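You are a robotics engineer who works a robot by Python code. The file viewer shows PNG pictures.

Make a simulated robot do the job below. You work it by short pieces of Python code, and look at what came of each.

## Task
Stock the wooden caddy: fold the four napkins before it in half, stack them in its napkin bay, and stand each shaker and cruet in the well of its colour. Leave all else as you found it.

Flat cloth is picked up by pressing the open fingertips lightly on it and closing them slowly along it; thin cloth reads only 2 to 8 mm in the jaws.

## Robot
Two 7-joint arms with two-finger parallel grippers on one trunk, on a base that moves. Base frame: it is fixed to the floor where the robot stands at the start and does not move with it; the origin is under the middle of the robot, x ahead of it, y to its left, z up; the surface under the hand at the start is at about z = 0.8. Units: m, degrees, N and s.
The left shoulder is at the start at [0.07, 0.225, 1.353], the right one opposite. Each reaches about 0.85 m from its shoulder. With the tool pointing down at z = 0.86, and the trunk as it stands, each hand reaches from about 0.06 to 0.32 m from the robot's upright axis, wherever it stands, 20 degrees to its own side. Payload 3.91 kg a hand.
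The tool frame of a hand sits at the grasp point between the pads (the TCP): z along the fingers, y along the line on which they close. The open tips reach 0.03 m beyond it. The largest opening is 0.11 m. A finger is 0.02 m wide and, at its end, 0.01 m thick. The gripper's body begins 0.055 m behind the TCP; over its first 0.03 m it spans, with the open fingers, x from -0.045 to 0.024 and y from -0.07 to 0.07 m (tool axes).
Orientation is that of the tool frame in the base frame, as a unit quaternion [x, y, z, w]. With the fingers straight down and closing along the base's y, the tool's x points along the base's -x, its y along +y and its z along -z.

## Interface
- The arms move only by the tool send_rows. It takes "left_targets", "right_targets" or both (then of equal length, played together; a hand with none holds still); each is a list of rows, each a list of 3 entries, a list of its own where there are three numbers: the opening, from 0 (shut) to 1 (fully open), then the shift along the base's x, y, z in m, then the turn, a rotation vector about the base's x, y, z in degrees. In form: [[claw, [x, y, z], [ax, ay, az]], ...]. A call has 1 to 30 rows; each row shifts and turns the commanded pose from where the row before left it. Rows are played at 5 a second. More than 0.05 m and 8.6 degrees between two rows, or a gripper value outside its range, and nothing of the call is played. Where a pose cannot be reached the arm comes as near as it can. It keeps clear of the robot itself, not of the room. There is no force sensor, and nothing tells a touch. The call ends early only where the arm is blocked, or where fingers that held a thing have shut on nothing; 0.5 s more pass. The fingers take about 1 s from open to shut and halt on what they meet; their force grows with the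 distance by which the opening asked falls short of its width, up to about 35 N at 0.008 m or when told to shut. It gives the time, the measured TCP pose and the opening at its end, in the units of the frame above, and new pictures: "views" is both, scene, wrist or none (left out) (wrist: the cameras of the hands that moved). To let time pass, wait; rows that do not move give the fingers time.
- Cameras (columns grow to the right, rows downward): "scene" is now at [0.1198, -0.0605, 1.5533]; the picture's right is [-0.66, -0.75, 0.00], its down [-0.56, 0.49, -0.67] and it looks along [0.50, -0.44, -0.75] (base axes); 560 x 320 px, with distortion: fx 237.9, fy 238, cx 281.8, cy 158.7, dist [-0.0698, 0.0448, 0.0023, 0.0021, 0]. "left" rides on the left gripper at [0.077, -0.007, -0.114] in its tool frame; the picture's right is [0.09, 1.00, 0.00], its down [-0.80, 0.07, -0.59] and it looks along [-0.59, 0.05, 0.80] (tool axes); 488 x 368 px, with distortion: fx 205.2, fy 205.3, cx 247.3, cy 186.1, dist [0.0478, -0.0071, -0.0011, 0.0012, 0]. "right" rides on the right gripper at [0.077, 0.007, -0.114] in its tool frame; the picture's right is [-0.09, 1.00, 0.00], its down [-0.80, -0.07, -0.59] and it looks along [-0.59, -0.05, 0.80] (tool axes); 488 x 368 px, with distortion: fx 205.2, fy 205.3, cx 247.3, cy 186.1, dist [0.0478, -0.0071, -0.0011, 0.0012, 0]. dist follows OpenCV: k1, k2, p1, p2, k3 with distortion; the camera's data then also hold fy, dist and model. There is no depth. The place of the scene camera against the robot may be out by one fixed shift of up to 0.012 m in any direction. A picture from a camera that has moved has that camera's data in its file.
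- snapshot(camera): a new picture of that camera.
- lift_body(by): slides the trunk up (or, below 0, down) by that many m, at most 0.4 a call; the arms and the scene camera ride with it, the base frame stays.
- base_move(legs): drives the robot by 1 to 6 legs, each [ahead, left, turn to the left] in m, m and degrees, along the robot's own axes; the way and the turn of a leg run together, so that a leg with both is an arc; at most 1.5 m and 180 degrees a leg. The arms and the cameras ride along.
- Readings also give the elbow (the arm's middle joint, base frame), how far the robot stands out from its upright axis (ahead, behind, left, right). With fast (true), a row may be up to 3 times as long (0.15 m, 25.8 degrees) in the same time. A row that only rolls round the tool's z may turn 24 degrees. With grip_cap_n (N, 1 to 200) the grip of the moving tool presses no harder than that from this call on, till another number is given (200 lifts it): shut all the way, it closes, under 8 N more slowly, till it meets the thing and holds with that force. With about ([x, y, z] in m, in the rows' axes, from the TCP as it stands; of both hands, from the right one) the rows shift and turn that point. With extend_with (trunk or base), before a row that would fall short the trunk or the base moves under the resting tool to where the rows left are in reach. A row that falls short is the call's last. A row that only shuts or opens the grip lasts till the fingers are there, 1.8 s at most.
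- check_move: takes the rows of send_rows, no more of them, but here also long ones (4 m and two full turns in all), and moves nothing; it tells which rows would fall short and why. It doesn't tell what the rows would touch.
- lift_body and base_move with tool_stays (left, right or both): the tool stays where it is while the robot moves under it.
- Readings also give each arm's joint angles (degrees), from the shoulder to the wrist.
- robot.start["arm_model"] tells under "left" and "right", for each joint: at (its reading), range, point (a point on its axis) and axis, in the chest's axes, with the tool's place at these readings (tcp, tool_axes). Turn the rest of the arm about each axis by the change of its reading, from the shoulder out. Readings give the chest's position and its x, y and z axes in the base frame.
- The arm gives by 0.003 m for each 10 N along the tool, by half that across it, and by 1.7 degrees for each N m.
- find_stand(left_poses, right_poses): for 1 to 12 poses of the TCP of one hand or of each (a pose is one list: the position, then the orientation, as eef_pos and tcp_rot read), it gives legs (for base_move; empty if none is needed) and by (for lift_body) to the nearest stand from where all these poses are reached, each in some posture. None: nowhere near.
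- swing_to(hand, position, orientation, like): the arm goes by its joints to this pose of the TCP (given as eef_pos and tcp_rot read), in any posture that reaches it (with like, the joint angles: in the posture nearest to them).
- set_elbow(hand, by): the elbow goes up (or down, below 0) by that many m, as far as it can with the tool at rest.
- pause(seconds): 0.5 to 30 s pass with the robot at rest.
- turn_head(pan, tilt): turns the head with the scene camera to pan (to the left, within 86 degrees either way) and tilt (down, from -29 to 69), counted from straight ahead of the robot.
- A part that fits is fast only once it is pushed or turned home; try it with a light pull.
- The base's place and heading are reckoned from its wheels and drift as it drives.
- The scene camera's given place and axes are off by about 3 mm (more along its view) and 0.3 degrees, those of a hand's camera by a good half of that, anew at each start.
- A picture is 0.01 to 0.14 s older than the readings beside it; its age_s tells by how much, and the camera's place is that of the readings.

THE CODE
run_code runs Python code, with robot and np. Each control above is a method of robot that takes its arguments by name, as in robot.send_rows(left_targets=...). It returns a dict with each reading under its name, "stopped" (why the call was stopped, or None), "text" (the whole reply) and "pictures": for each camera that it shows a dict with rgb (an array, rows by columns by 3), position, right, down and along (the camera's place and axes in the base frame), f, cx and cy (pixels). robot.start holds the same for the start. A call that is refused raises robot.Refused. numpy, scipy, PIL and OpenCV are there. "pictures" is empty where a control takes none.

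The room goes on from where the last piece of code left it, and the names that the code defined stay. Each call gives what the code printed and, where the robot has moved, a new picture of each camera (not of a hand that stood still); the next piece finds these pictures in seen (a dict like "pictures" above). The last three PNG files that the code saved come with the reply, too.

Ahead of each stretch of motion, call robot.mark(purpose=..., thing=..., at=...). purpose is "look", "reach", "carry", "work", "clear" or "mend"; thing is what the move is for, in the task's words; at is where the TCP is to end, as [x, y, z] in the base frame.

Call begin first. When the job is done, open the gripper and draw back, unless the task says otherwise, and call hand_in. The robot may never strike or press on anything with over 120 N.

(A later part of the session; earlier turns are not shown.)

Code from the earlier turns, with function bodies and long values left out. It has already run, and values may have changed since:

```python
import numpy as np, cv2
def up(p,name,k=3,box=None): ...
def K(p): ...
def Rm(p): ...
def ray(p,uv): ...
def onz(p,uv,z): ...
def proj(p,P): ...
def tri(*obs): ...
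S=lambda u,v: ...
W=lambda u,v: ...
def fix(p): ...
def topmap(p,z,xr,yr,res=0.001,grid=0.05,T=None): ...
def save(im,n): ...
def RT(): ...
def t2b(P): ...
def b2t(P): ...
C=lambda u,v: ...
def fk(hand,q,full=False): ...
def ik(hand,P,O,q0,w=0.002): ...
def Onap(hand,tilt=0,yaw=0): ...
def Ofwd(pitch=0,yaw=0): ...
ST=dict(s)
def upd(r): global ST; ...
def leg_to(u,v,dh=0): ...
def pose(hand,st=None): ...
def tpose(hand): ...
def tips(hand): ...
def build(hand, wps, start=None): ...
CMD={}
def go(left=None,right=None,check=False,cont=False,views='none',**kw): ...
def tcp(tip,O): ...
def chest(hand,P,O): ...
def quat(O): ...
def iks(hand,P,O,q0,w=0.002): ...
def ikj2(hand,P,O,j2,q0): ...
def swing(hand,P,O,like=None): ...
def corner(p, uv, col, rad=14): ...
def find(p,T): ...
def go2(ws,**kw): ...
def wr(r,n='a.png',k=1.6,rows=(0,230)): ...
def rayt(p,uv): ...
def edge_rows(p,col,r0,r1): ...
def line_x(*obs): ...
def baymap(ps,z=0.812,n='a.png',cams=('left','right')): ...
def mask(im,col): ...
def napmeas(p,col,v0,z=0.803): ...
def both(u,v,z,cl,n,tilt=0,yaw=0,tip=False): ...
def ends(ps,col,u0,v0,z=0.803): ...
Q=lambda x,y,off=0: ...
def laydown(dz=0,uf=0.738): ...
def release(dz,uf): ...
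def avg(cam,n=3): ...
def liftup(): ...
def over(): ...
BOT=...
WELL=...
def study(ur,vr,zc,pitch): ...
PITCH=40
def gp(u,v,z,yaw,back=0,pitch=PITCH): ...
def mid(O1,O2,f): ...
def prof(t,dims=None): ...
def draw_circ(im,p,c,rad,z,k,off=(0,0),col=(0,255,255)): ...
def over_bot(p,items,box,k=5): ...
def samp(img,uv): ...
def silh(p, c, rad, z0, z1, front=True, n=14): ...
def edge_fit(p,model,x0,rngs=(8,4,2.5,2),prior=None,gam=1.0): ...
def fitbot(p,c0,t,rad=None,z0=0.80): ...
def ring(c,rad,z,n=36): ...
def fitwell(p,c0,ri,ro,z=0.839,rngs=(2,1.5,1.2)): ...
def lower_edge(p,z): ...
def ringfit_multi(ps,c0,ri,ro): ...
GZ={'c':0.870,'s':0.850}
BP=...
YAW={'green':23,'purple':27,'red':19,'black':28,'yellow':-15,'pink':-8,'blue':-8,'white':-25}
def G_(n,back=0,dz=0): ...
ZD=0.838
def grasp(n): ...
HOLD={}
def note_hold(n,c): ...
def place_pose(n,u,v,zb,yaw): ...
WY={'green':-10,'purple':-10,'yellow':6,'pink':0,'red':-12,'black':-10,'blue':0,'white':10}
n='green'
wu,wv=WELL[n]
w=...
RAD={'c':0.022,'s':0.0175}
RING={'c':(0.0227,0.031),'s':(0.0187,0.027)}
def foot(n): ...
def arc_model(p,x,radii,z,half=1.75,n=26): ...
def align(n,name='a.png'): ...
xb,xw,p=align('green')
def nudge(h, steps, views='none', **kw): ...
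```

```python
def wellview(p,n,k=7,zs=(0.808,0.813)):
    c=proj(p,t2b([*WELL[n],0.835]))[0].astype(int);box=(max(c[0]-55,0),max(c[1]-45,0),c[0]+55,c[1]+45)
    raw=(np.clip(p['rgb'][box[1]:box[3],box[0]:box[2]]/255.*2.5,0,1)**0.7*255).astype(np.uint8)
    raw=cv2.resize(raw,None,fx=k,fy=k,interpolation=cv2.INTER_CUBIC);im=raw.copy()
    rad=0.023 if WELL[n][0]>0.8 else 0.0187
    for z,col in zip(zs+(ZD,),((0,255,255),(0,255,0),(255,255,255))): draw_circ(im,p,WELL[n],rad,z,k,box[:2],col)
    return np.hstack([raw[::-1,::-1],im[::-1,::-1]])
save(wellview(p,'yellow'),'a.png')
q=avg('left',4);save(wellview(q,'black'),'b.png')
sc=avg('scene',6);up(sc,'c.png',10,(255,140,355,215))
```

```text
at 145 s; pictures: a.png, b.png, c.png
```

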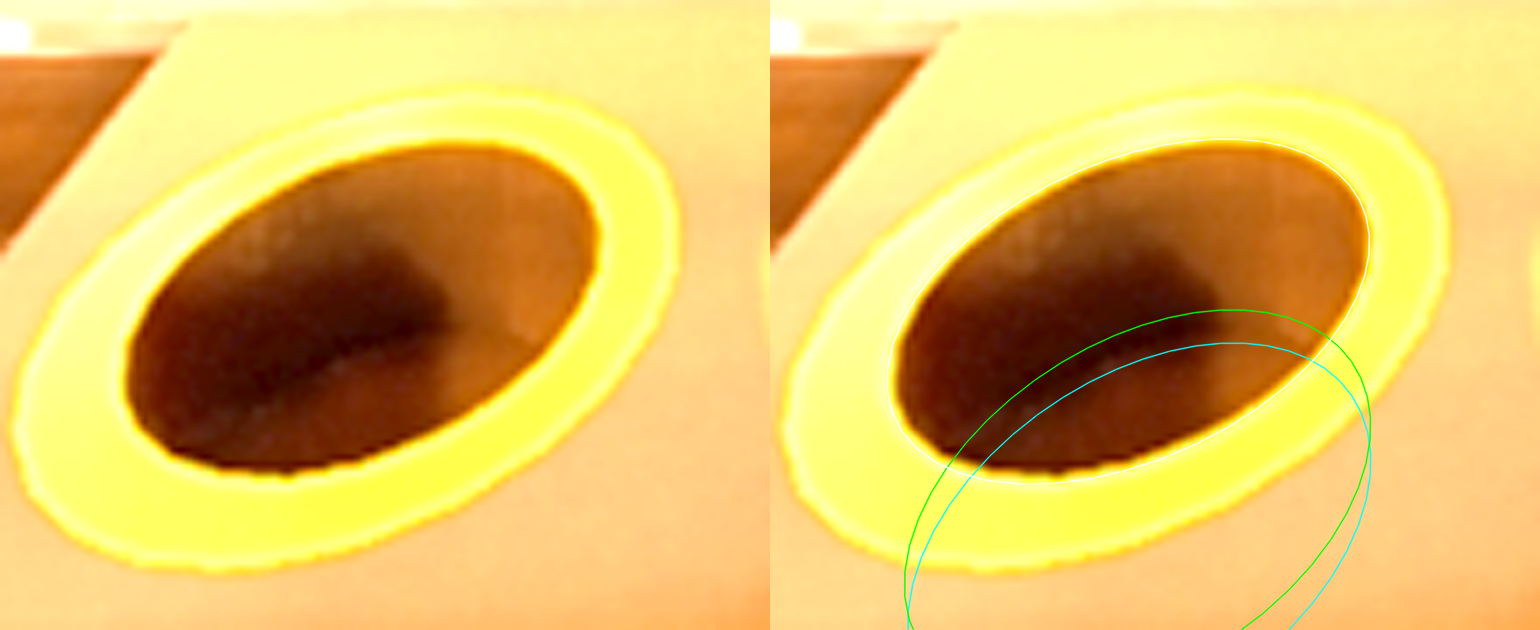

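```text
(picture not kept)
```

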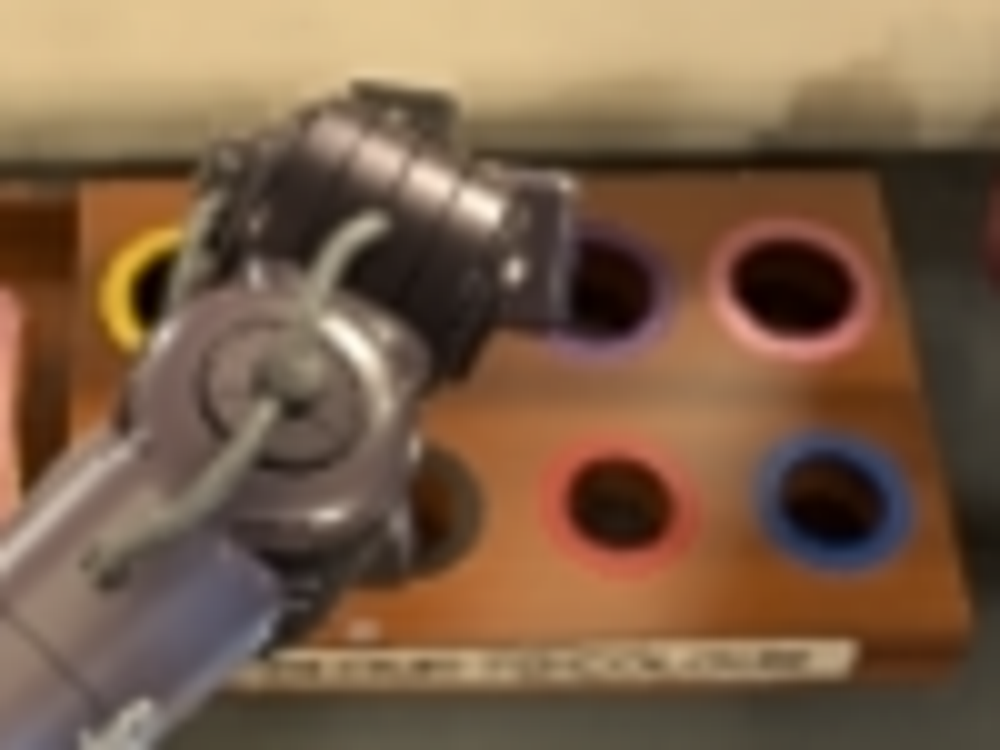

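```python
def letgo(n,nxt,relief=0.0,via=None):
    h=BOT[n][3];t=BOT[n][2];cl=(2*RAD[t]+0.009)/0.11
    P,O=CMD[h];P=b2t(P)+[0,0,relief];O=RT().T@O
    robot.mark(purpose='clear',thing=n+(' cruet' if t=='c' else ' shaker'),at=t2b(P-0.085*O[:,2]).tolist())
    w=([(P,O,0,1)] if relief else [])+[(P,O,cl,1),(P-0.02*O[:,2],O,cl,2),(P-0.085*O[:,2],O,cl,2)]
    r=go(**{h:w},cont=True,views='wrist')
    if nxt:
        t2=BOT[nxt][2];P1,O1=G_(nxt,0.085);P0_=P-0.085*O[:,2]
        robot.mark(purpose='reach',thing=nxt+(' cruet' if t2=='c' else ' shaker'),at=t2b(G_(nxt)[0]).tolist())
        k=max(4,int(np.ceil(np.linalg.norm(P1-P0_)/2/0.042)))
        M=(P0_+P1)/2+np.array([-0.03,0,0.02]) if via is None else np.array(via)
        go(**{h:[(M,mid(O,O1,0.5),0.55,k),(P1,O1,(2*RAD[t2]+0.028)/0.11,k+1)]},cont=True)
    return r['pictures'][h]
def look(n,name='b.png'):
    h=BOT[n][3];t=BOT[n][2];p=avg(h,4)
    x,e=fitbot(p,BP[n],t);x2,e2=fitbot(p,x[:2],t,rad=RAD[t]);print(n,'prior',BP[n],'free',x,round(e,2),'fixed r',x2,round(e2,2))
    c=proj(p,t2b([*BP[n],0.84]))[0].astype(int);box=(max(c[0]-80,0),max(c[1]-75,0),c[0]+80,c[1]+75);k=4
    im=cv2.resize(p['rgb'][box[1]:box[3],box[0]:box[2]],None,fx=k,fy=k,interpolation=cv2.INTER_CUBIC)
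    for z in (0.80,0.888 if t=='c' else 0.853): draw_circ(im,p,x2,x2[2],z,k,box[:2])
    save(im[::-1,::-1].copy(),name);return x2[:2],p
q=letgo('green','purple',0.004);up(q['rgb'][0:220][::-1,::-1],'a.png',2)
c,p=look('purple')
```

```text
left tcp [ 0.7694 -0.3626  0.9574] err mm [-0.8 -1.3 -0.8] ang 0.4 w 0.0529 [19.0, 0.8, -48.0, 84.7, 24.2, -63.4, 15.9]
left tcp [0.7683 0.1954 0.9463] err mm [-0.4 -1.4 -0.3] ang 0.3 w 0.072 [8.3, 12.6, 27.0, 84.4, -11.6, -56.5, 13.2]
purple prior (0.826, 0.226) free [0.8292 0.2247 0.0217] 0.19 fixed r [0.8296 0.2249 0.022 ] 0.21
at 152 s; pictures: scene, left, a.png, b.png
```

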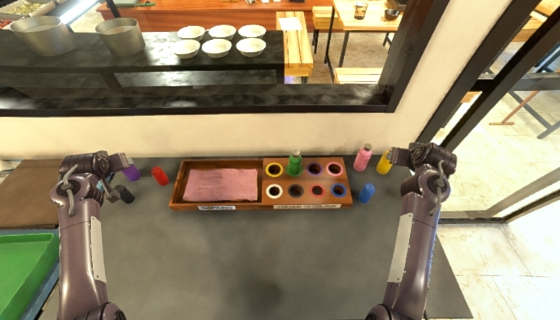

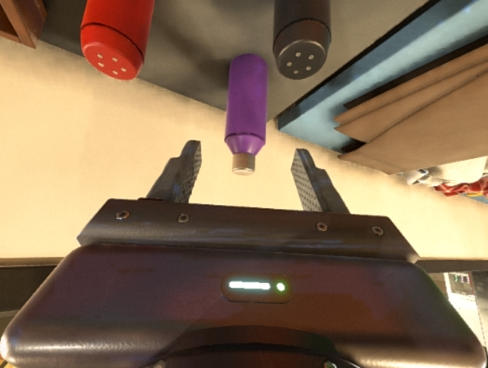

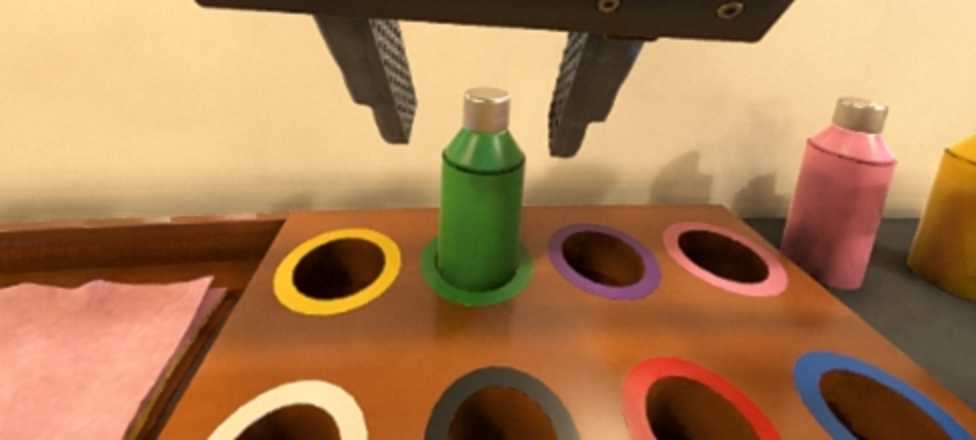

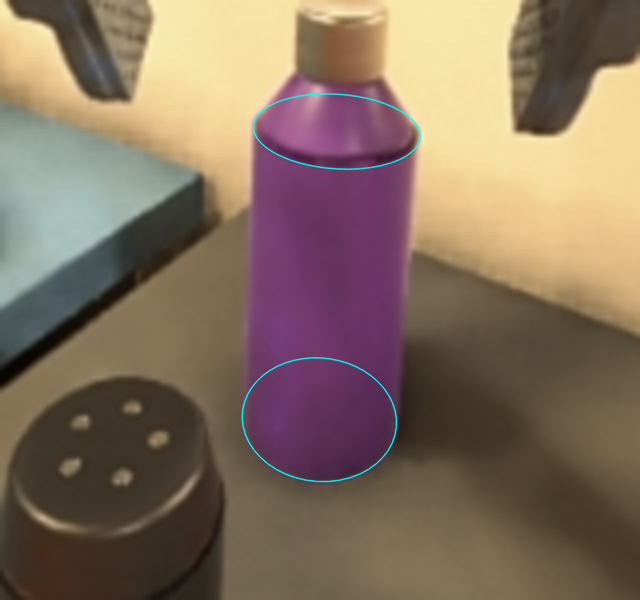

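```python
def name_(n): return n+(' cruet' if BOT[n][2]=='c' else ' shaker')
def take(n):
    p=grasp(n);t=BOT[n][2]
    x,e=fitbot(p,BP[n],t,rad=RAD[t]);print('held',x,round(e,2),ST[BOT[n][3]+'_width']);note_hold(n,x);return x[:2]
def carry(n,c,lane,zc=0.89,check=False):
    h=BOT[n][3];wu,wv=WELL[n];y0,y1=YAW[n],WY[n];sg=np.sign(wv-c[1]);L=abs(wv-c[1])
    a=min(0.07,L/3)
    w=[(*place_pose(n,c[0],c[1],0.83,y0),0,2),(*place_pose(n,c[0]+0.3*(lane-c[0]),c[1],zc-0.01,y0),0,2),
       (*place_pose(n,lane,c[1]+sg*a*0.8,zc,y0+(y1-y0)*0.15),0,3),
       (*place_pose(n,lane,wv-sg*a*0.35,zc,y0+(y1-y0)*0.9),0,max(2,int(np.ceil((L-1.15*a)/0.042)))),
       (*place_pose(n,lane+0.45*(wu-lane),wv,zc-0.008,y1),0,2),
       (*place_pose(n,wu,wv,ZD+0.022,y1),0,2),(*place_pose(n,wu,wv,ZD+0.007,y1),0,2)]
    if check: return go(**{h:w},cont=True,check=True)
    robot.mark(purpose='carry',thing=name_(n),at=t2b(place_pose(n,wu,wv,0.811,y1)[0]).tolist())
    go(**{h:w},cont=True)
WELL['purple']=(0.8343,-0.4446)
BP['purple']=tuple(c);c=take('purple')
rr=carry('purple',c,0.765,check=True)
if 'every row' in rr['text']:
    carry('purple',c,0.765);xb,xw,p=align('purple')
```

```text
left tcp [0.8209 0.2214 0.8813] err mm [-0.   0.9 -0.2] ang 0.4 w 0.072 [21.0, 17.8, 21.9, 56.6, -7.9, -42.4, 10.5]
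left tcp [0.8209 0.2209 0.8818] err mm [-0.1  0.4  0.3] ang 0.2 w 0.043 [20.8, 17.7, 21.7, 56.8, -7.7, -42.1, 10.5]
held [0.8296 0.225  0.022 ] 0.22 0.043
in tool (array([ 0.0452, -0.0002,  0.0689]), array([-0.6421, -0.0017, -0.7666]))
every row is in reach
left tcp [ 0.8252 -0.4416  0.9268] err mm [0.3 0.9 0. ] ang 0.2 w 0.043 [35.6, -10.7, -53.9, 54.0, 9.9, -54.7, 37.9]
foot model [ 0.8343 -0.4436  0.845 ] axis [ 0.0029 -0.0005  1.    ] 
foot fit [ 0.8339 -0.4434  0.0217  0.0002] 0.16 
well fit [ 0.8342 -0.4458  0.0227  0.031 ] 0.11 
well-foot mm [ 0.3  -2.39]
at 162 s; pictures: scene, left, a.png
```

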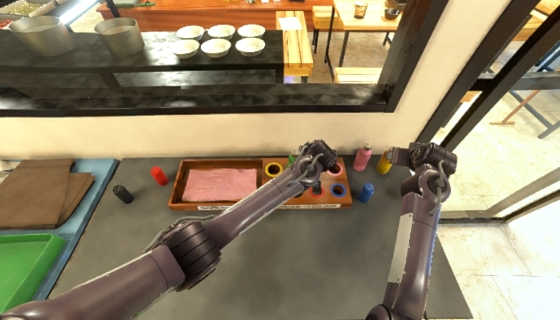

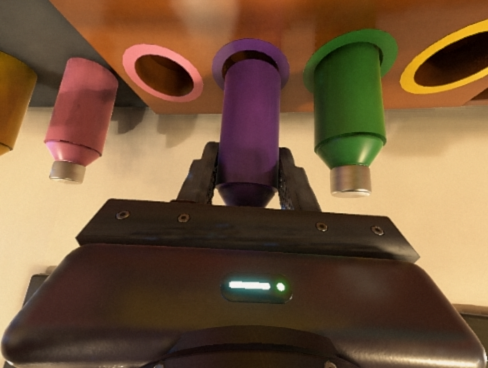

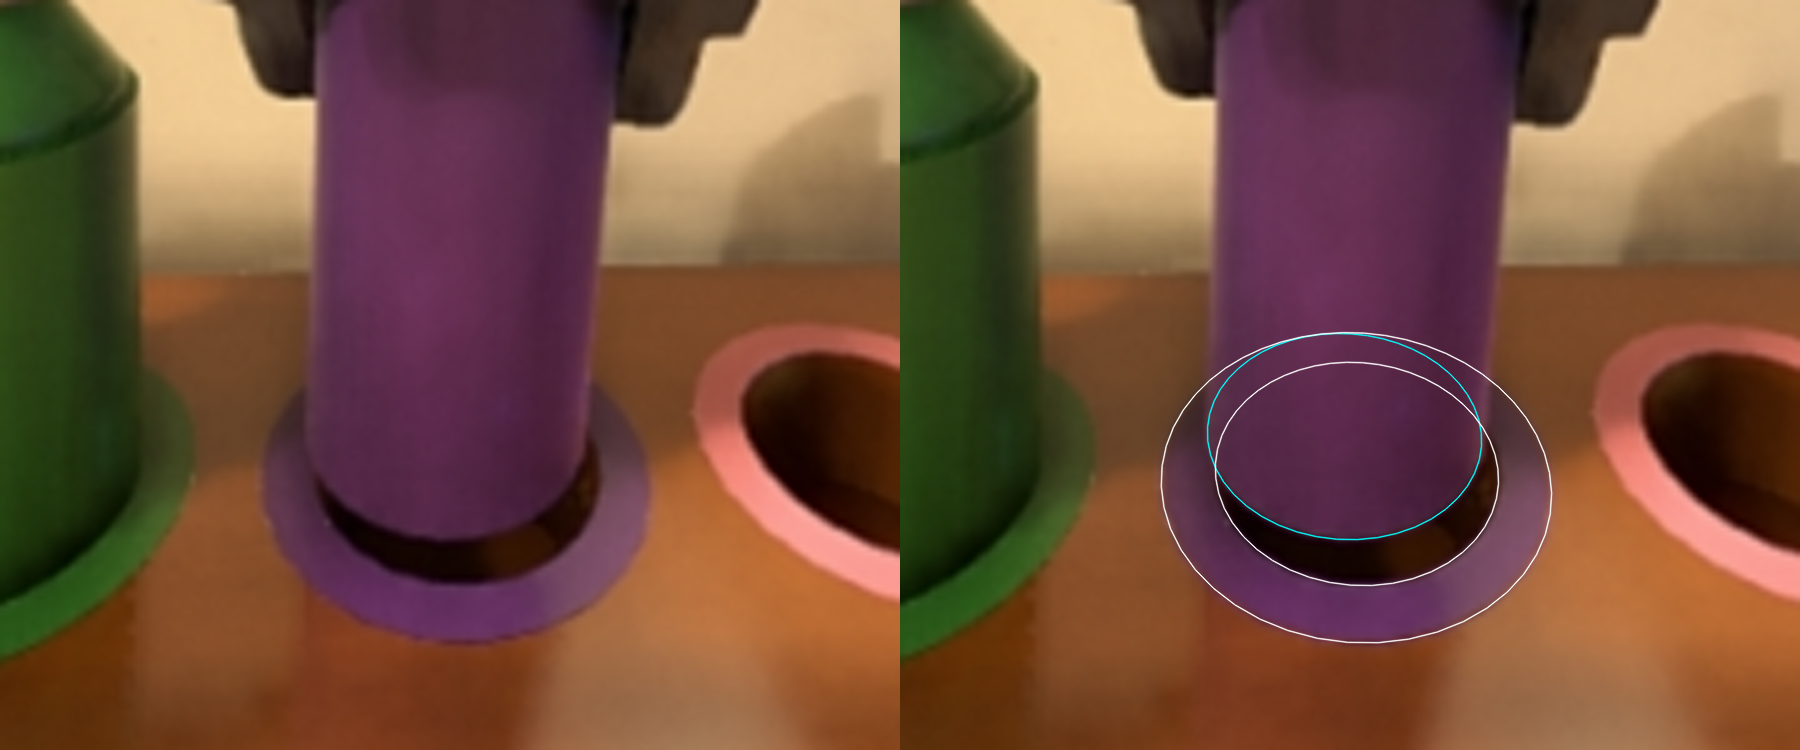

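```python
def insert(n,xb,xw,zf=0.8112):
    h=BOT[n][3];t=BOT[n][2];d=xw[:2]-xb[:2];yv=np.radians(WY[n]);d=d-(RAD[t]-xb[2])*np.array([np.cos(yv),np.sin(yv)])
    z=foot(n)[0][2];e0=(tpose(h)[0]-b2t(CMD[h][0]))*1000
    e=nudge(h,[([d[0],d[1],-0.002],0,1),([0,0,(ZD-0.004)-(z-0.002)],0,3)])
    print('entry',foot(n)[0],e-e0)
    if e[2]-e0[2]>1.3: print('BLOCKED at the rim');return False
    z=foot(n)[0][2]
    e=nudge(h,[([0,0,(zf+0.005)-z],0,3),([0,0,-0.005],0,2)]);print('seat',foot(n),e-e0)
    return foot(n)[0][2]<0.8135
ok=insert('purple',xb,xw);print(ok)
```

```text
left tcp [ 0.8259 -0.4439  0.9158] err mm [ 0.9  1.  -0. ] ang 0.2 w 0.043 [36.6, -11.1, -55.4, 51.0, 8.7, -52.9, 40.6]
entry [ 0.835  -0.4459  0.834 ] [ 0.6554  0.0462 -0.0281]
left tcp [ 0.826  -0.4445  0.8944] err mm [1.  0.4 1.3] ang 0.3 w 0.043 [38.2, -11.9, -58.0, 45.4, 6.3, -49.3, 45.8]
seat (array([ 0.835 , -0.4465,  0.8126]), array([ 0.0048, -0.0003,  1.    ])) [ 0.7615 -0.5527  1.3439]
True
at 164 s; pictures: scene, left
```

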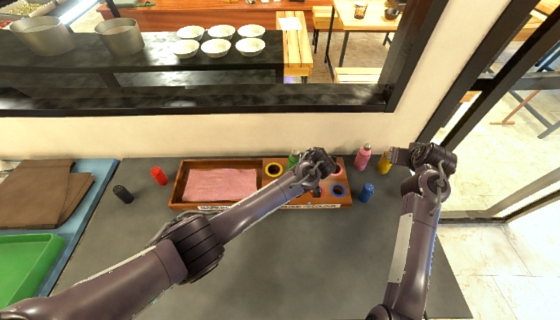

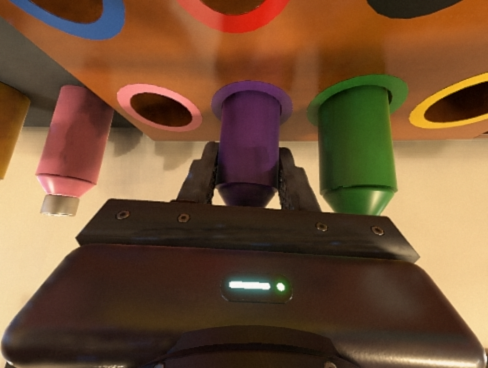

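```python
q=letgo('purple','red');up(q['rgb'][0:220][::-1,::-1],'a.png',2)
c,p=look('red');BP['red']=tuple(c)
c,p=look('yellow','c.png');BP['yellow']=tuple(c)
print(tpose('right')[0],G_('yellow',0.085)[0])
```

```text
left tcp [ 0.772  -0.4347  0.958 ] err mm [ 0.8  0.7 -0.2] ang 0.4 w 0.0531 [32.2, -1.7, -61.0, 74.0, 10.3, -66.1, 43.3]
left tcp [0.7488 0.0886 0.9264] err mm [ 0.6  2.5 -0.2] ang 0.1 w 0.0631 [-4.5, 28.9, 4.0, 95.3, -19.6, -51.6, 46.8]
red prior (0.809, 0.107) free [0.8067 0.106  0.0179] 0.1 fixed r [0.8064 0.1059 0.0177] 0.13
yellow prior (0.8573, -0.7061) free [ 0.8571 -0.7063  0.0223] 0.13 fixed r [ 0.8567 -0.7063  0.022 ] 0.22
[ 0.7689 -0.6923  0.9791] [ 0.7946 -0.6896  0.9466]
at 170 s; pictures: scene, left, a.png, b.png, c.png
```

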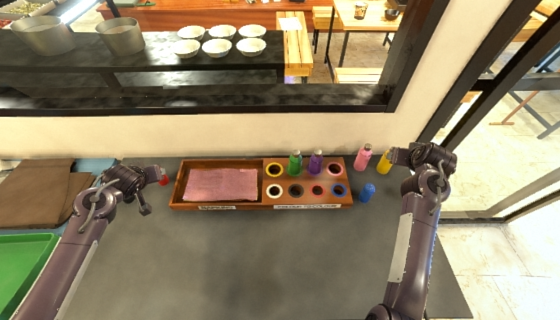

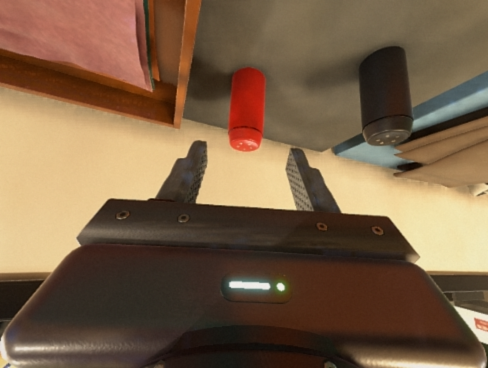

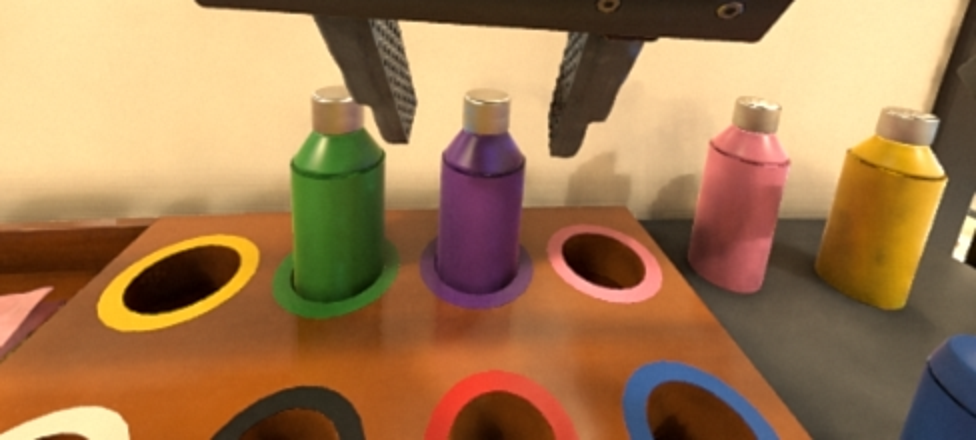

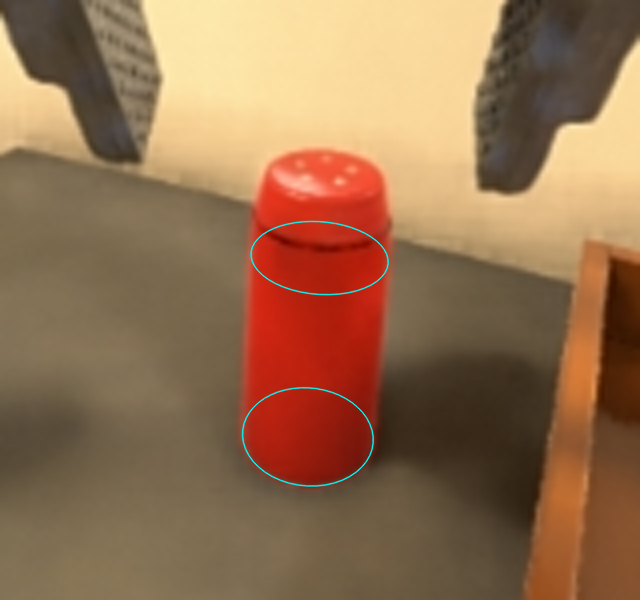

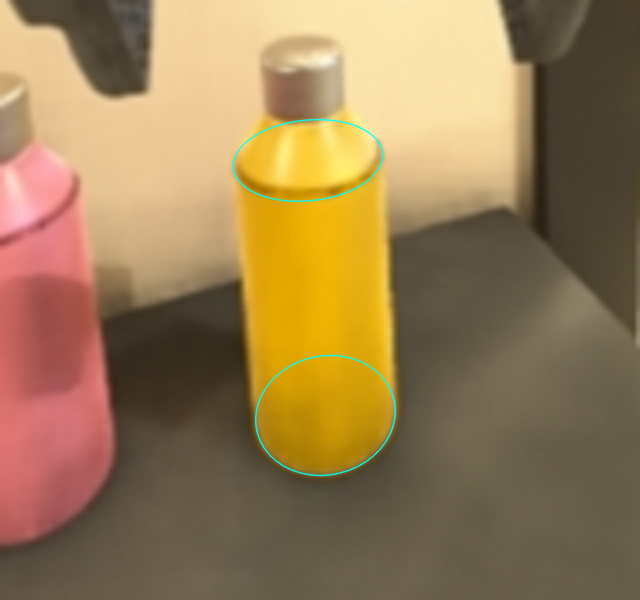

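```python
robot.mark(purpose='reach',thing='yellow cruet',at=t2b(G_('yellow')[0]).tolist())
c=take('yellow')
rr=carry('yellow',c,0.765,zc=0.895,check=True)
if 'every row' in rr['text']:
    carry('yellow',c,0.765,zc=0.895);xb,xw,p=align('yellow')
```

```text
right tcp [ 0.8474 -0.704   0.8807] err mm [-0.  -0.2 -0.8] ang 0.1 w 0.0678 [20.7, -2.7, 25.3, 67.3, 4.4, -45.4, -16.5]
right tcp [ 0.8471 -0.7051  0.8814] err mm [-0.3 -1.4 -0.1] ang 0.2 w 0.0432 [20.8, -2.7, 25.6, 67.2, 4.2, -45.4, -16.4]
held [ 0.8576 -0.7051  0.0221] 0.13 0.0432
in tool (array([0.0446, 0.0025, 0.0688]), array([-0.6427,  0.0037, -0.7661]))
every row is in reach
right tcp [ 0.8219 -0.306   0.9259] err mm [-0.6 -1.  -0.5] ang 0.4 w 0.043 [19.6, -6.1, -34.5, 72.3, 21.8, -54.5, 8.3]
foot model [ 0.8312 -0.3022  0.8444] axis [0.0057 0.0012 1.    ] 
foot fit [ 0.8318 -0.3027  0.0221  0.0003] 0.24 
well fit [ 0.8315 -0.2979  0.0227  0.0311] 0.11 
well-foot mm [-0.26  4.79]
at 178 s; pictures: scene, right, a.png
```

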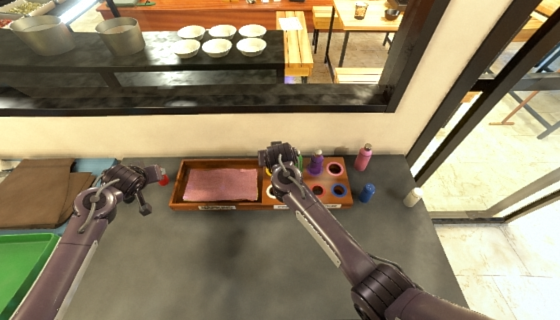

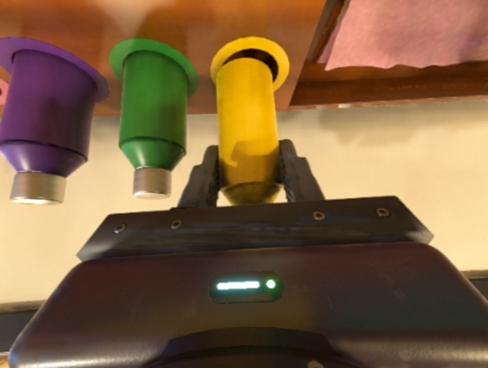

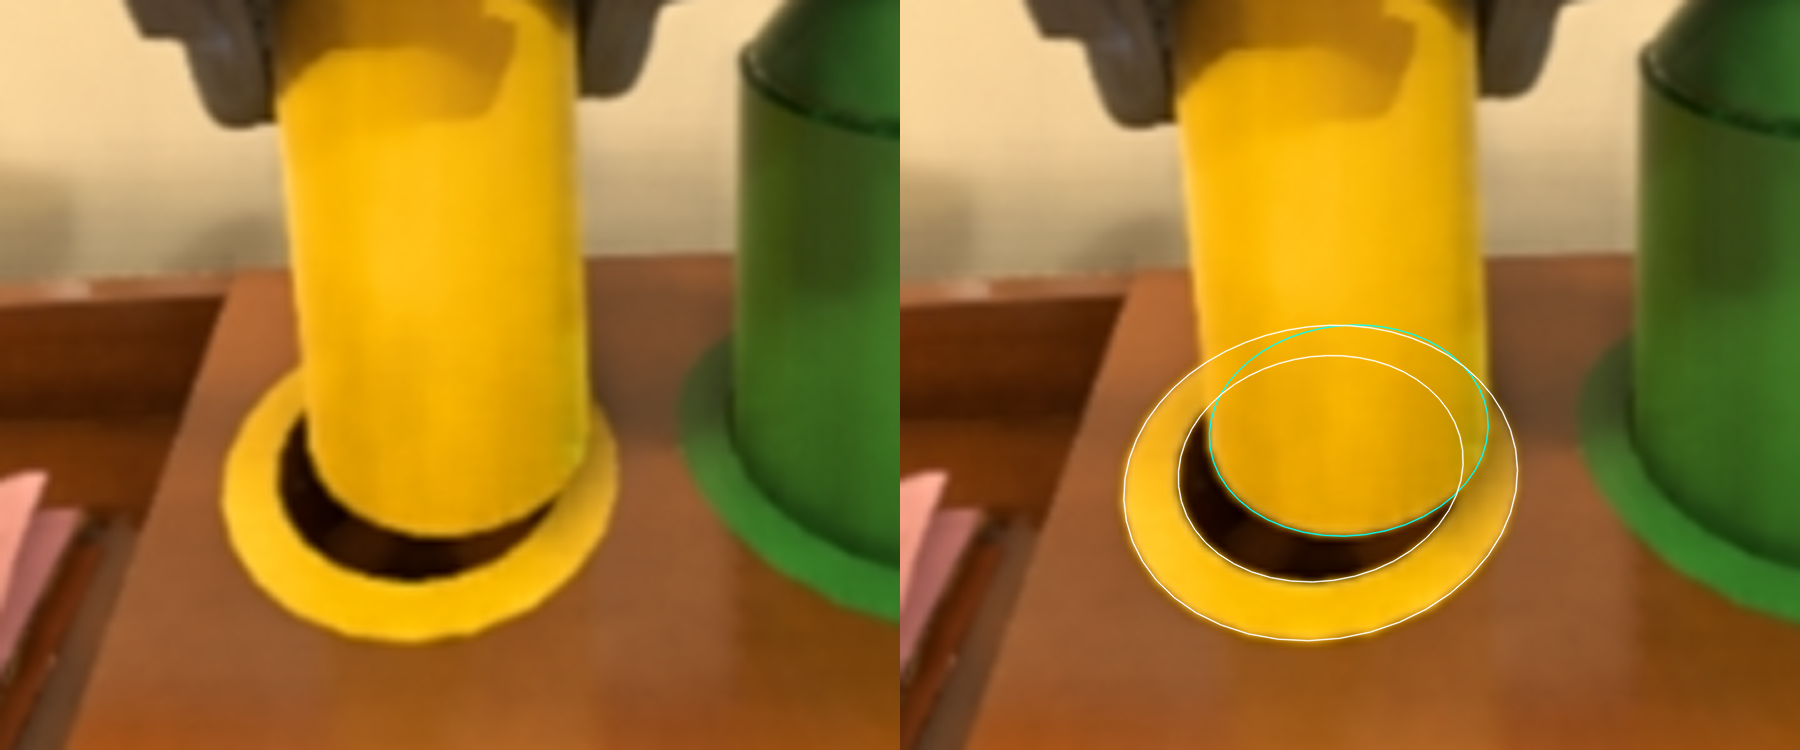

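```python
ok=insert('yellow',xb,xw,0.8115);print(ok)
if ok:
    q=letgo('yellow','pink');up(q['rgb'][0:220][::-1,::-1],'a.png',2)
    c,p=look('pink');BP['pink']=tuple(c)
```

```text
right tcp [ 0.8216 -0.3013  0.9157] err mm [-0.7 -1.1 -0.3] ang 0.4 w 0.043 [19.8, -6.8, -34.7, 70.1, 21.8, -52.8, 8.8]
entry [ 0.8309 -0.2975  0.8342] [-0.0726 -0.1164  0.2412]
right tcp [ 0.8216 -0.3013  0.8935] err mm [-0.8 -1.2  0.3] ang 0.3 w 0.043 [20.3, -6.4, -35.4, 66.2, 19.6, -49.5, 12.2]
seat (array([ 0.8309, -0.2974,  0.8121]), array([ 0.0043, -0.0011,  1.    ])) [-0.1669 -0.1498  0.7824]
True
right tcp [ 0.7668 -0.3075  0.9587] err mm [-1.3 -1.5  0.4] ang 0.3 w 0.0531 [14.5, 0.8, -42.9, 88.7, 30.2, -63.1, 7.6]
right tcp [ 0.8063 -0.6127  0.9463] err mm [-1.1 -1.6 -0.3] ang 0.3 w 0.0731 [6.2, 3.1, 6.0, 92.4, -1.4, -58.7, 3.8]
pink prior (0.8711, -0.62) free [ 0.8709 -0.6205  0.0224] 0.1 fixed r [ 0.8705 -0.6205  0.0222] 0.21
at 187 s; pictures: scene, right, a.png, b.png
```

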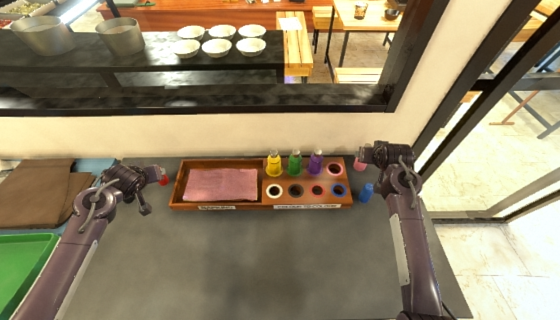

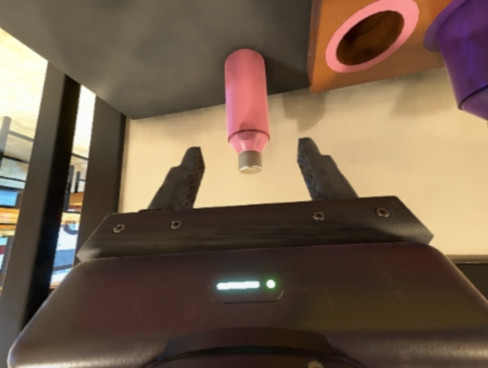

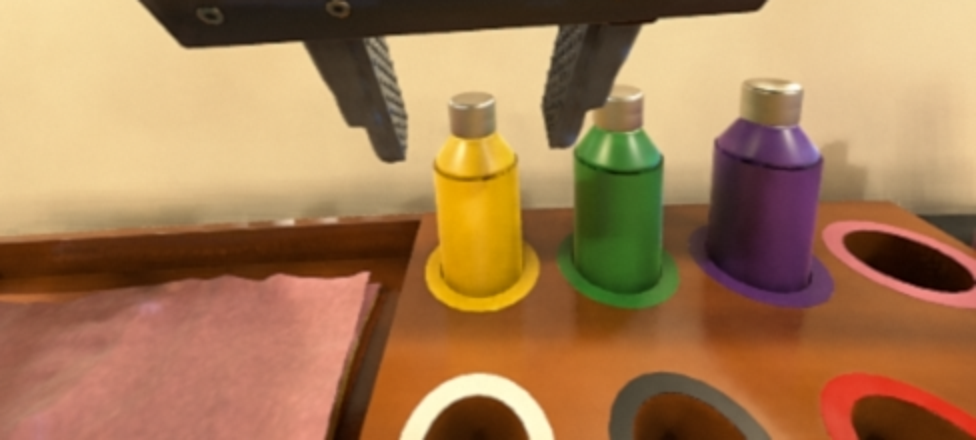

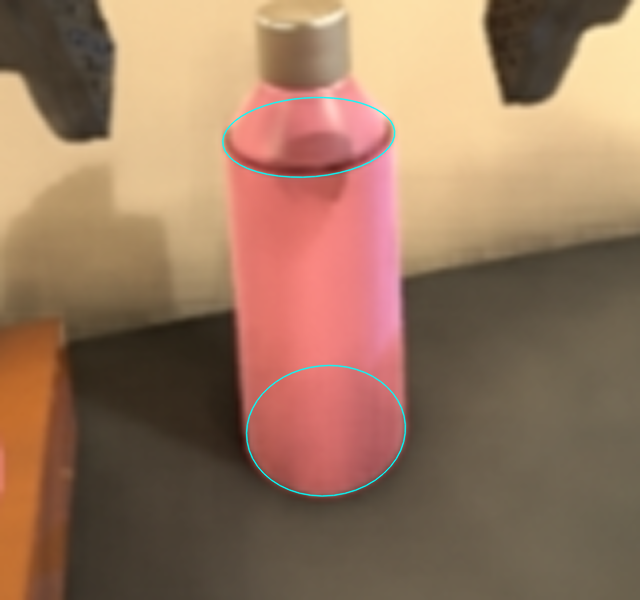

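```python
xw,e=fitwell(p,np.array(WELL['pink'])+[-0.0005,0.003],0.0228,0.031,ZD,rngs=(3,2,1.5));print(xw,e)
for k in ('pink','blue','white'): WELL[k]=(WELL[k][0]-0.0006,WELL[k][1]+0.0028)
print(WELL['pink'])
def shift_r(n): 
    y=Ofwd(PITCH,YAW[n])[:2,1];BP[n]=tuple(np.array(BP[n])-0.0012*y)
shift_r('pink');c=take('pink');n='pink';wu,wv=WELL[n]
w=[(*place_pose(n,c[0]-0.002,c[1],0.83,-8),0,2),(*place_pose(n,c[0]-0.008,c[1]+0.012,0.86,-7),0,2),(*place_pose(n,wu+0.003,wv-0.02,0.864,-1),0,3),(*place_pose(n,wu,wv,0.857,0),0,1),(*place_pose(n,wu,wv,ZD+0.007,0),0,2)]
rr=go(right=w,cont=True,check=True)
if 'every row' in rr['text']:
    robot.mark(purpose='carry',thing='pink cruet',at=t2b(place_pose(n,wu,wv,0.812,0)[0]).tolist())
    go(right=w,cont=True);xb,xw,p=align('pink')
```

```text
[ 0.834  -0.5133  0.0228  0.0311] 0.0859930289941821
(0.8344, -0.5118999999999999)
right tcp [ 0.861  -0.6208  0.8812] err mm [ 0.3 -0.4 -0.3] ang 0.3 w 0.0731 [17.3, 4.0, 5.6, 68.5, -1.4, -46.0, 3.6]
right tcp [ 0.8609 -0.6205  0.8814] err mm [ 0.1 -0.2 -0.1] ang 0.2 w 0.0432 [17.4, 4.0, 5.1, 68.5, -0.8, -46.2, 3.5]
held [ 0.8709 -0.6195  0.0221] 0.18 0.0432
in tool (array([0.0447, 0.0023, 0.0688]), array([-0.6408,  0.0004, -0.7677]))
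every row is in reach
right tcp [ 0.8255 -0.5137  0.9261] err mm [ 0.8  0.6 -0.3] ang 0.2 w 0.043 [9.5, 1.4, -6.1, 86.1, 3.2, -55.8, 3.4]
foot model [ 0.8349 -0.5113  0.8447] axis [ 0.0041 -0.0008  1.    ] 
foot fit [ 0.8351 -0.5116  0.0221  0.0004] 0.17 
well fit [ 0.834  -0.5138  0.0228  0.031 ] 0.11 
well-foot mm [-1.13 -2.23]
at 192 s; pictures: scene, right, a.png
```

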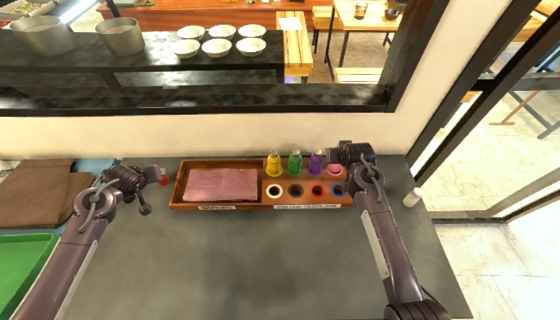

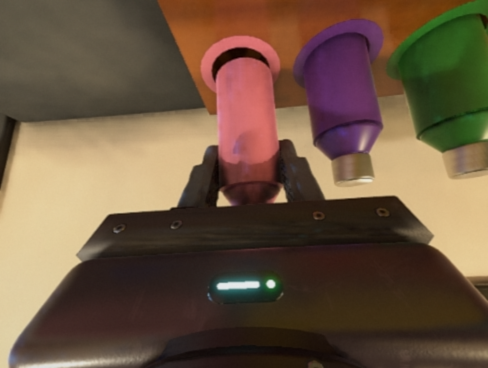

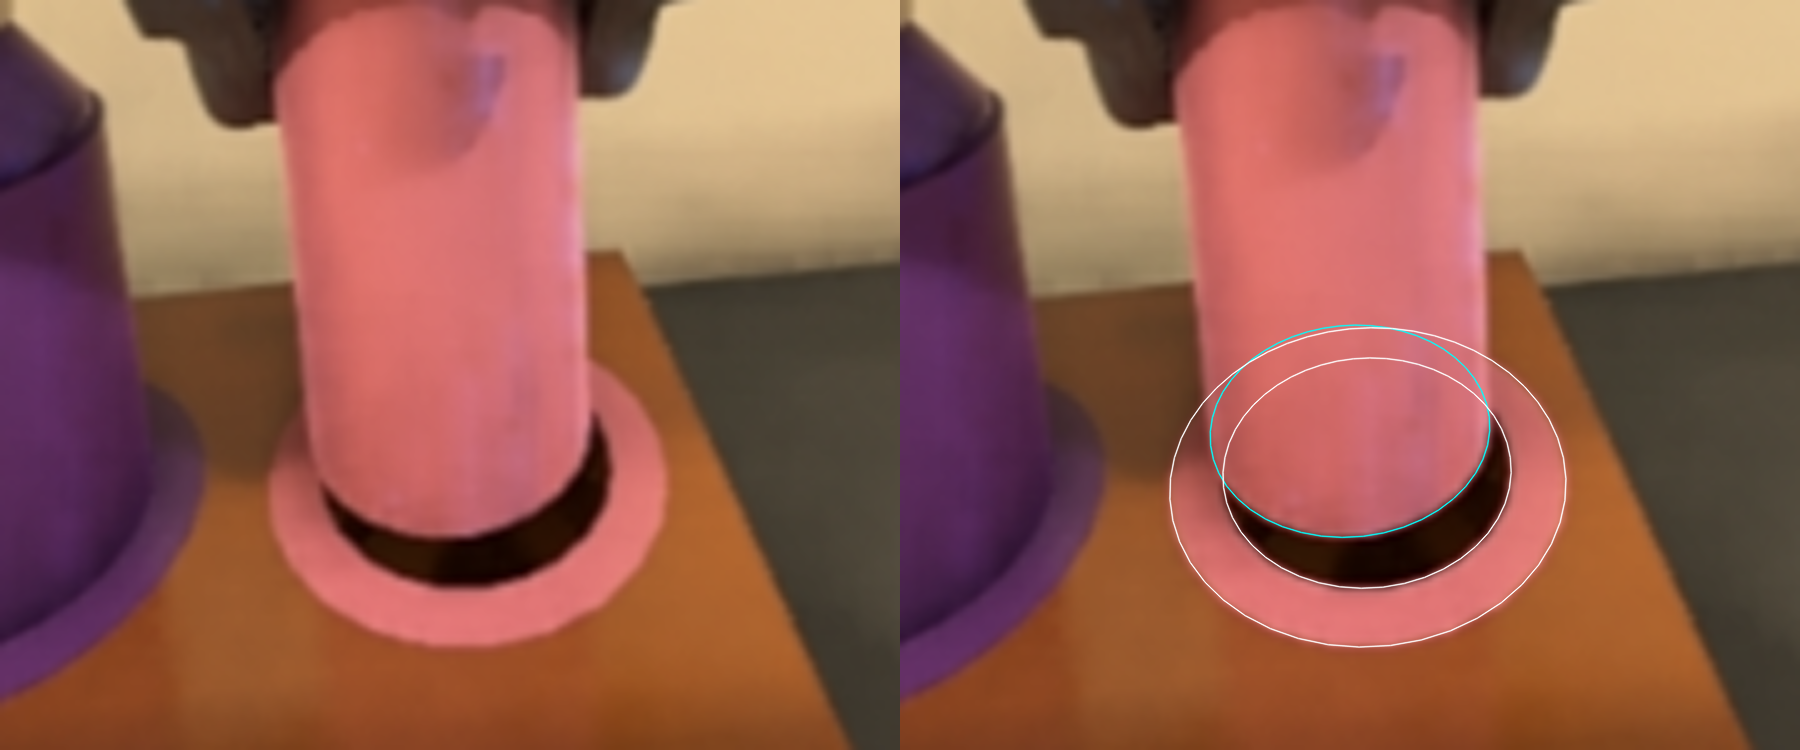

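```python
ok=insert('pink',xb,xw,0.8115);print(ok)
if ok:
    # letgo's default midpoint suits long ways; the blue shaker is close by
    P,O=CMD['right'];P=b2t(P);O=RT().T@O;cl=(0.044+0.009)/0.11
    robot.mark(purpose='clear',thing='pink cruet',at=t2b(P-0.085*O[:,2]).tolist())
    go(right=[(P,O,cl,1),(P-0.02*O[:,2],O,cl,2),(P-0.085*O[:,2],O,cl,2)],cont=True)
    q=avg('right',2);up(q['rgb'][0:220][::-1,::-1],'a.png',2)
    robot.mark(purpose='reach',thing='blue shaker',at=t2b(G_('blue')[0]).tolist())
    go(right=[(*G_('blue',0.085),0.57,5)],cont=True)
    c,p=look('blue');BP['blue']=tuple(c)
```

```text
right tcp [ 0.8244 -0.5165  0.915 ] err mm [ 0.8 -0.  -0.7] ang 0.2 w 0.043 [9.2, 1.4, -5.6, 84.7, 2.7, -54.1, 3.5]
entry [ 0.8338 -0.5141  0.8336] [-0.0739 -0.6073 -0.4372]
right tcp [ 0.8245 -0.5164  0.8934] err mm [ 0.9  0.1 -0.3] ang 0.2 w 0.043 [9.3, 1.3, -5.7, 81.1, 2.6, -50.6, 3.6]
seat (array([ 0.834 , -0.5139,  0.812 ]), array([ 0.0041, -0.0008,  1.    ])) [ 0.0812 -0.4463  0.0256]
True
right tcp [ 0.7703 -0.5154  0.9581] err mm [ 1.2  1.1 -0.8] ang 0.3 w 0.0529 [-0.3, 2.9, -6.7, 102.3, 4.3, -62.2, 3.2]
right tcp [ 0.6721 -0.594   0.9265] err mm [ 0.7  0.1 -0.1] ang 0.5 w 0.0611 [-19.8, 1.4, 5.8, 114.3, -1.9, -54.7, 6.0]
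blue prior (0.735, -0.603) free [ 0.7342 -0.6075  0.0184] 0.11 fixed r [ 0.7338 -0.6074  0.0181] 0.19
at 198 s; pictures: scene, right, a.png, b.png
```

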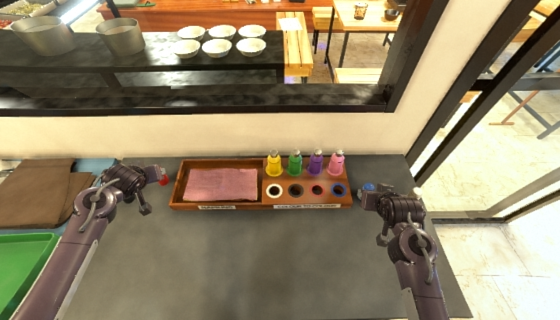

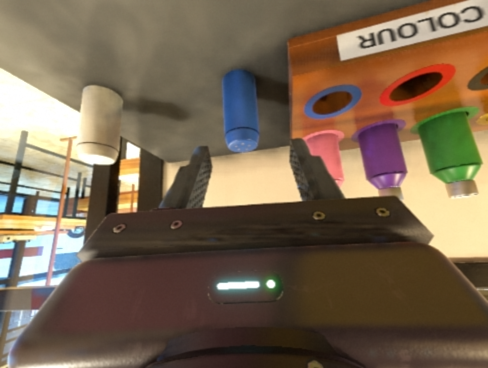

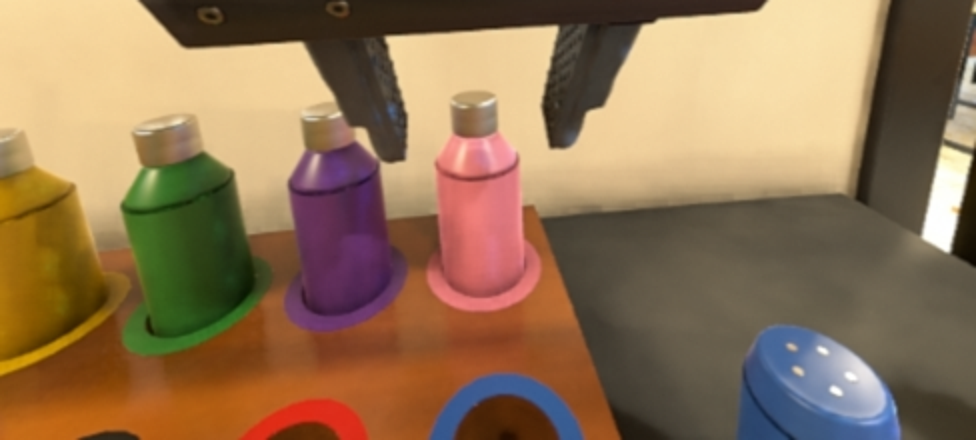

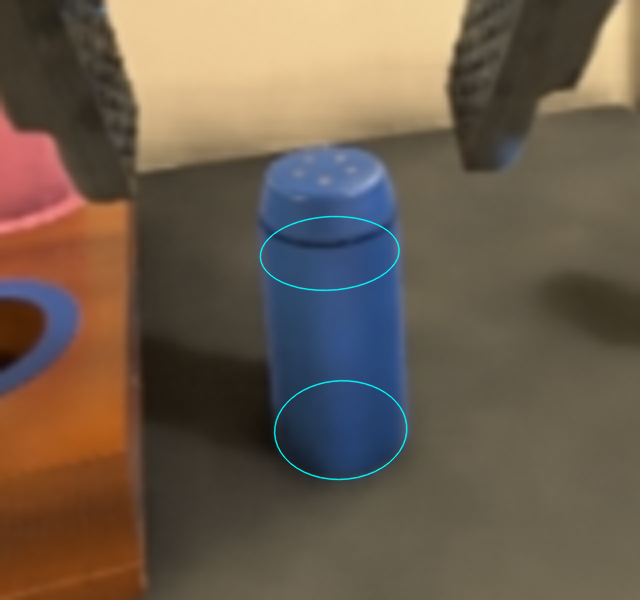

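```python
RAD['s']=0.018;RING['s']=(0.0188,0.027);GZ['s']=0.849
WELL['blue']=(0.7462,-0.5150)
def grasp(n):
    h=BOT[n][3];P,O=G_(n);P1,_=G_(n,0.02);cl=(2*RAD[BOT[n][2]]+0.019)/0.11
    go(**{h:[(P1,O,cl,3),(P,O,cl,2)]})
    r=go(**{h:[(P,O,0.0,1)]},cont=True,grip_cap_n=18)
    return avg(h,3)
shift_r('blue');c=take('blue');n='blue';wu,wv=WELL[n]
w=[(*place_pose(n,c[0],c[1],0.83,-8),0,2),(*place_pose(n,c[0]+0.001,c[1]+0.008,0.858,-7),0,2),(*place_pose(n,wu-0.002,wv-0.02,0.862,-1),0,3),(*place_pose(n,wu,wv,0.856,0),0,1),(*place_pose(n,wu,wv,ZD+0.007,0),0,2)]
rr=go(right=w,cont=True,check=True)
if 'every row' in rr['text']:
    robot.mark(purpose='carry',thing='blue shaker',at=t2b(place_pose(n,wu,wv,0.812,0)[0]).tolist())
    go(right=w,cont=True);xb,xw,p=align('blue')
```

```text
right tcp [ 0.7248 -0.6074  0.8604] err mm [ 0.7 -0.2 -0.1] ang 0.4 w 0.055 [-9.2, 3.0, 5.1, 94.6, -0.5, -45.5, 5.5]
right tcp [ 0.7243 -0.607   0.8604] err mm [ 0.2  0.2 -0.1] ang 0.4 w 0.0351 [-9.1, 3.0, 4.9, 94.5, -0.4, -45.7, 5.4]
held [ 0.7338 -0.6059  0.0181] 0.32 0.0351
in tool (array([0.0317, 0.0028, 0.0522]), array([-0.6422, -0.0043, -0.7665]))
every row is in reach
right tcp [ 0.7375 -0.5177  0.9052] err mm [ 0.5 -0.2 -0.2] ang 0.3 w 0.0351 [-7.3, 3.4, -7.0, 100.7, 5.3, -53.1, 3.1]
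foot model [ 0.7467 -0.5151  0.8448] axis [ 0.0007 -0.0013  1.    ] 
foot fit [ 0.7467 -0.5156  0.018  -0.    ] 0.2 
well fit [ 0.746  -0.515   0.0187  0.027 ] 0.09 
well-foot mm [-0.7   0.65]
at 205 s; pictures: scene, right, a.png
```

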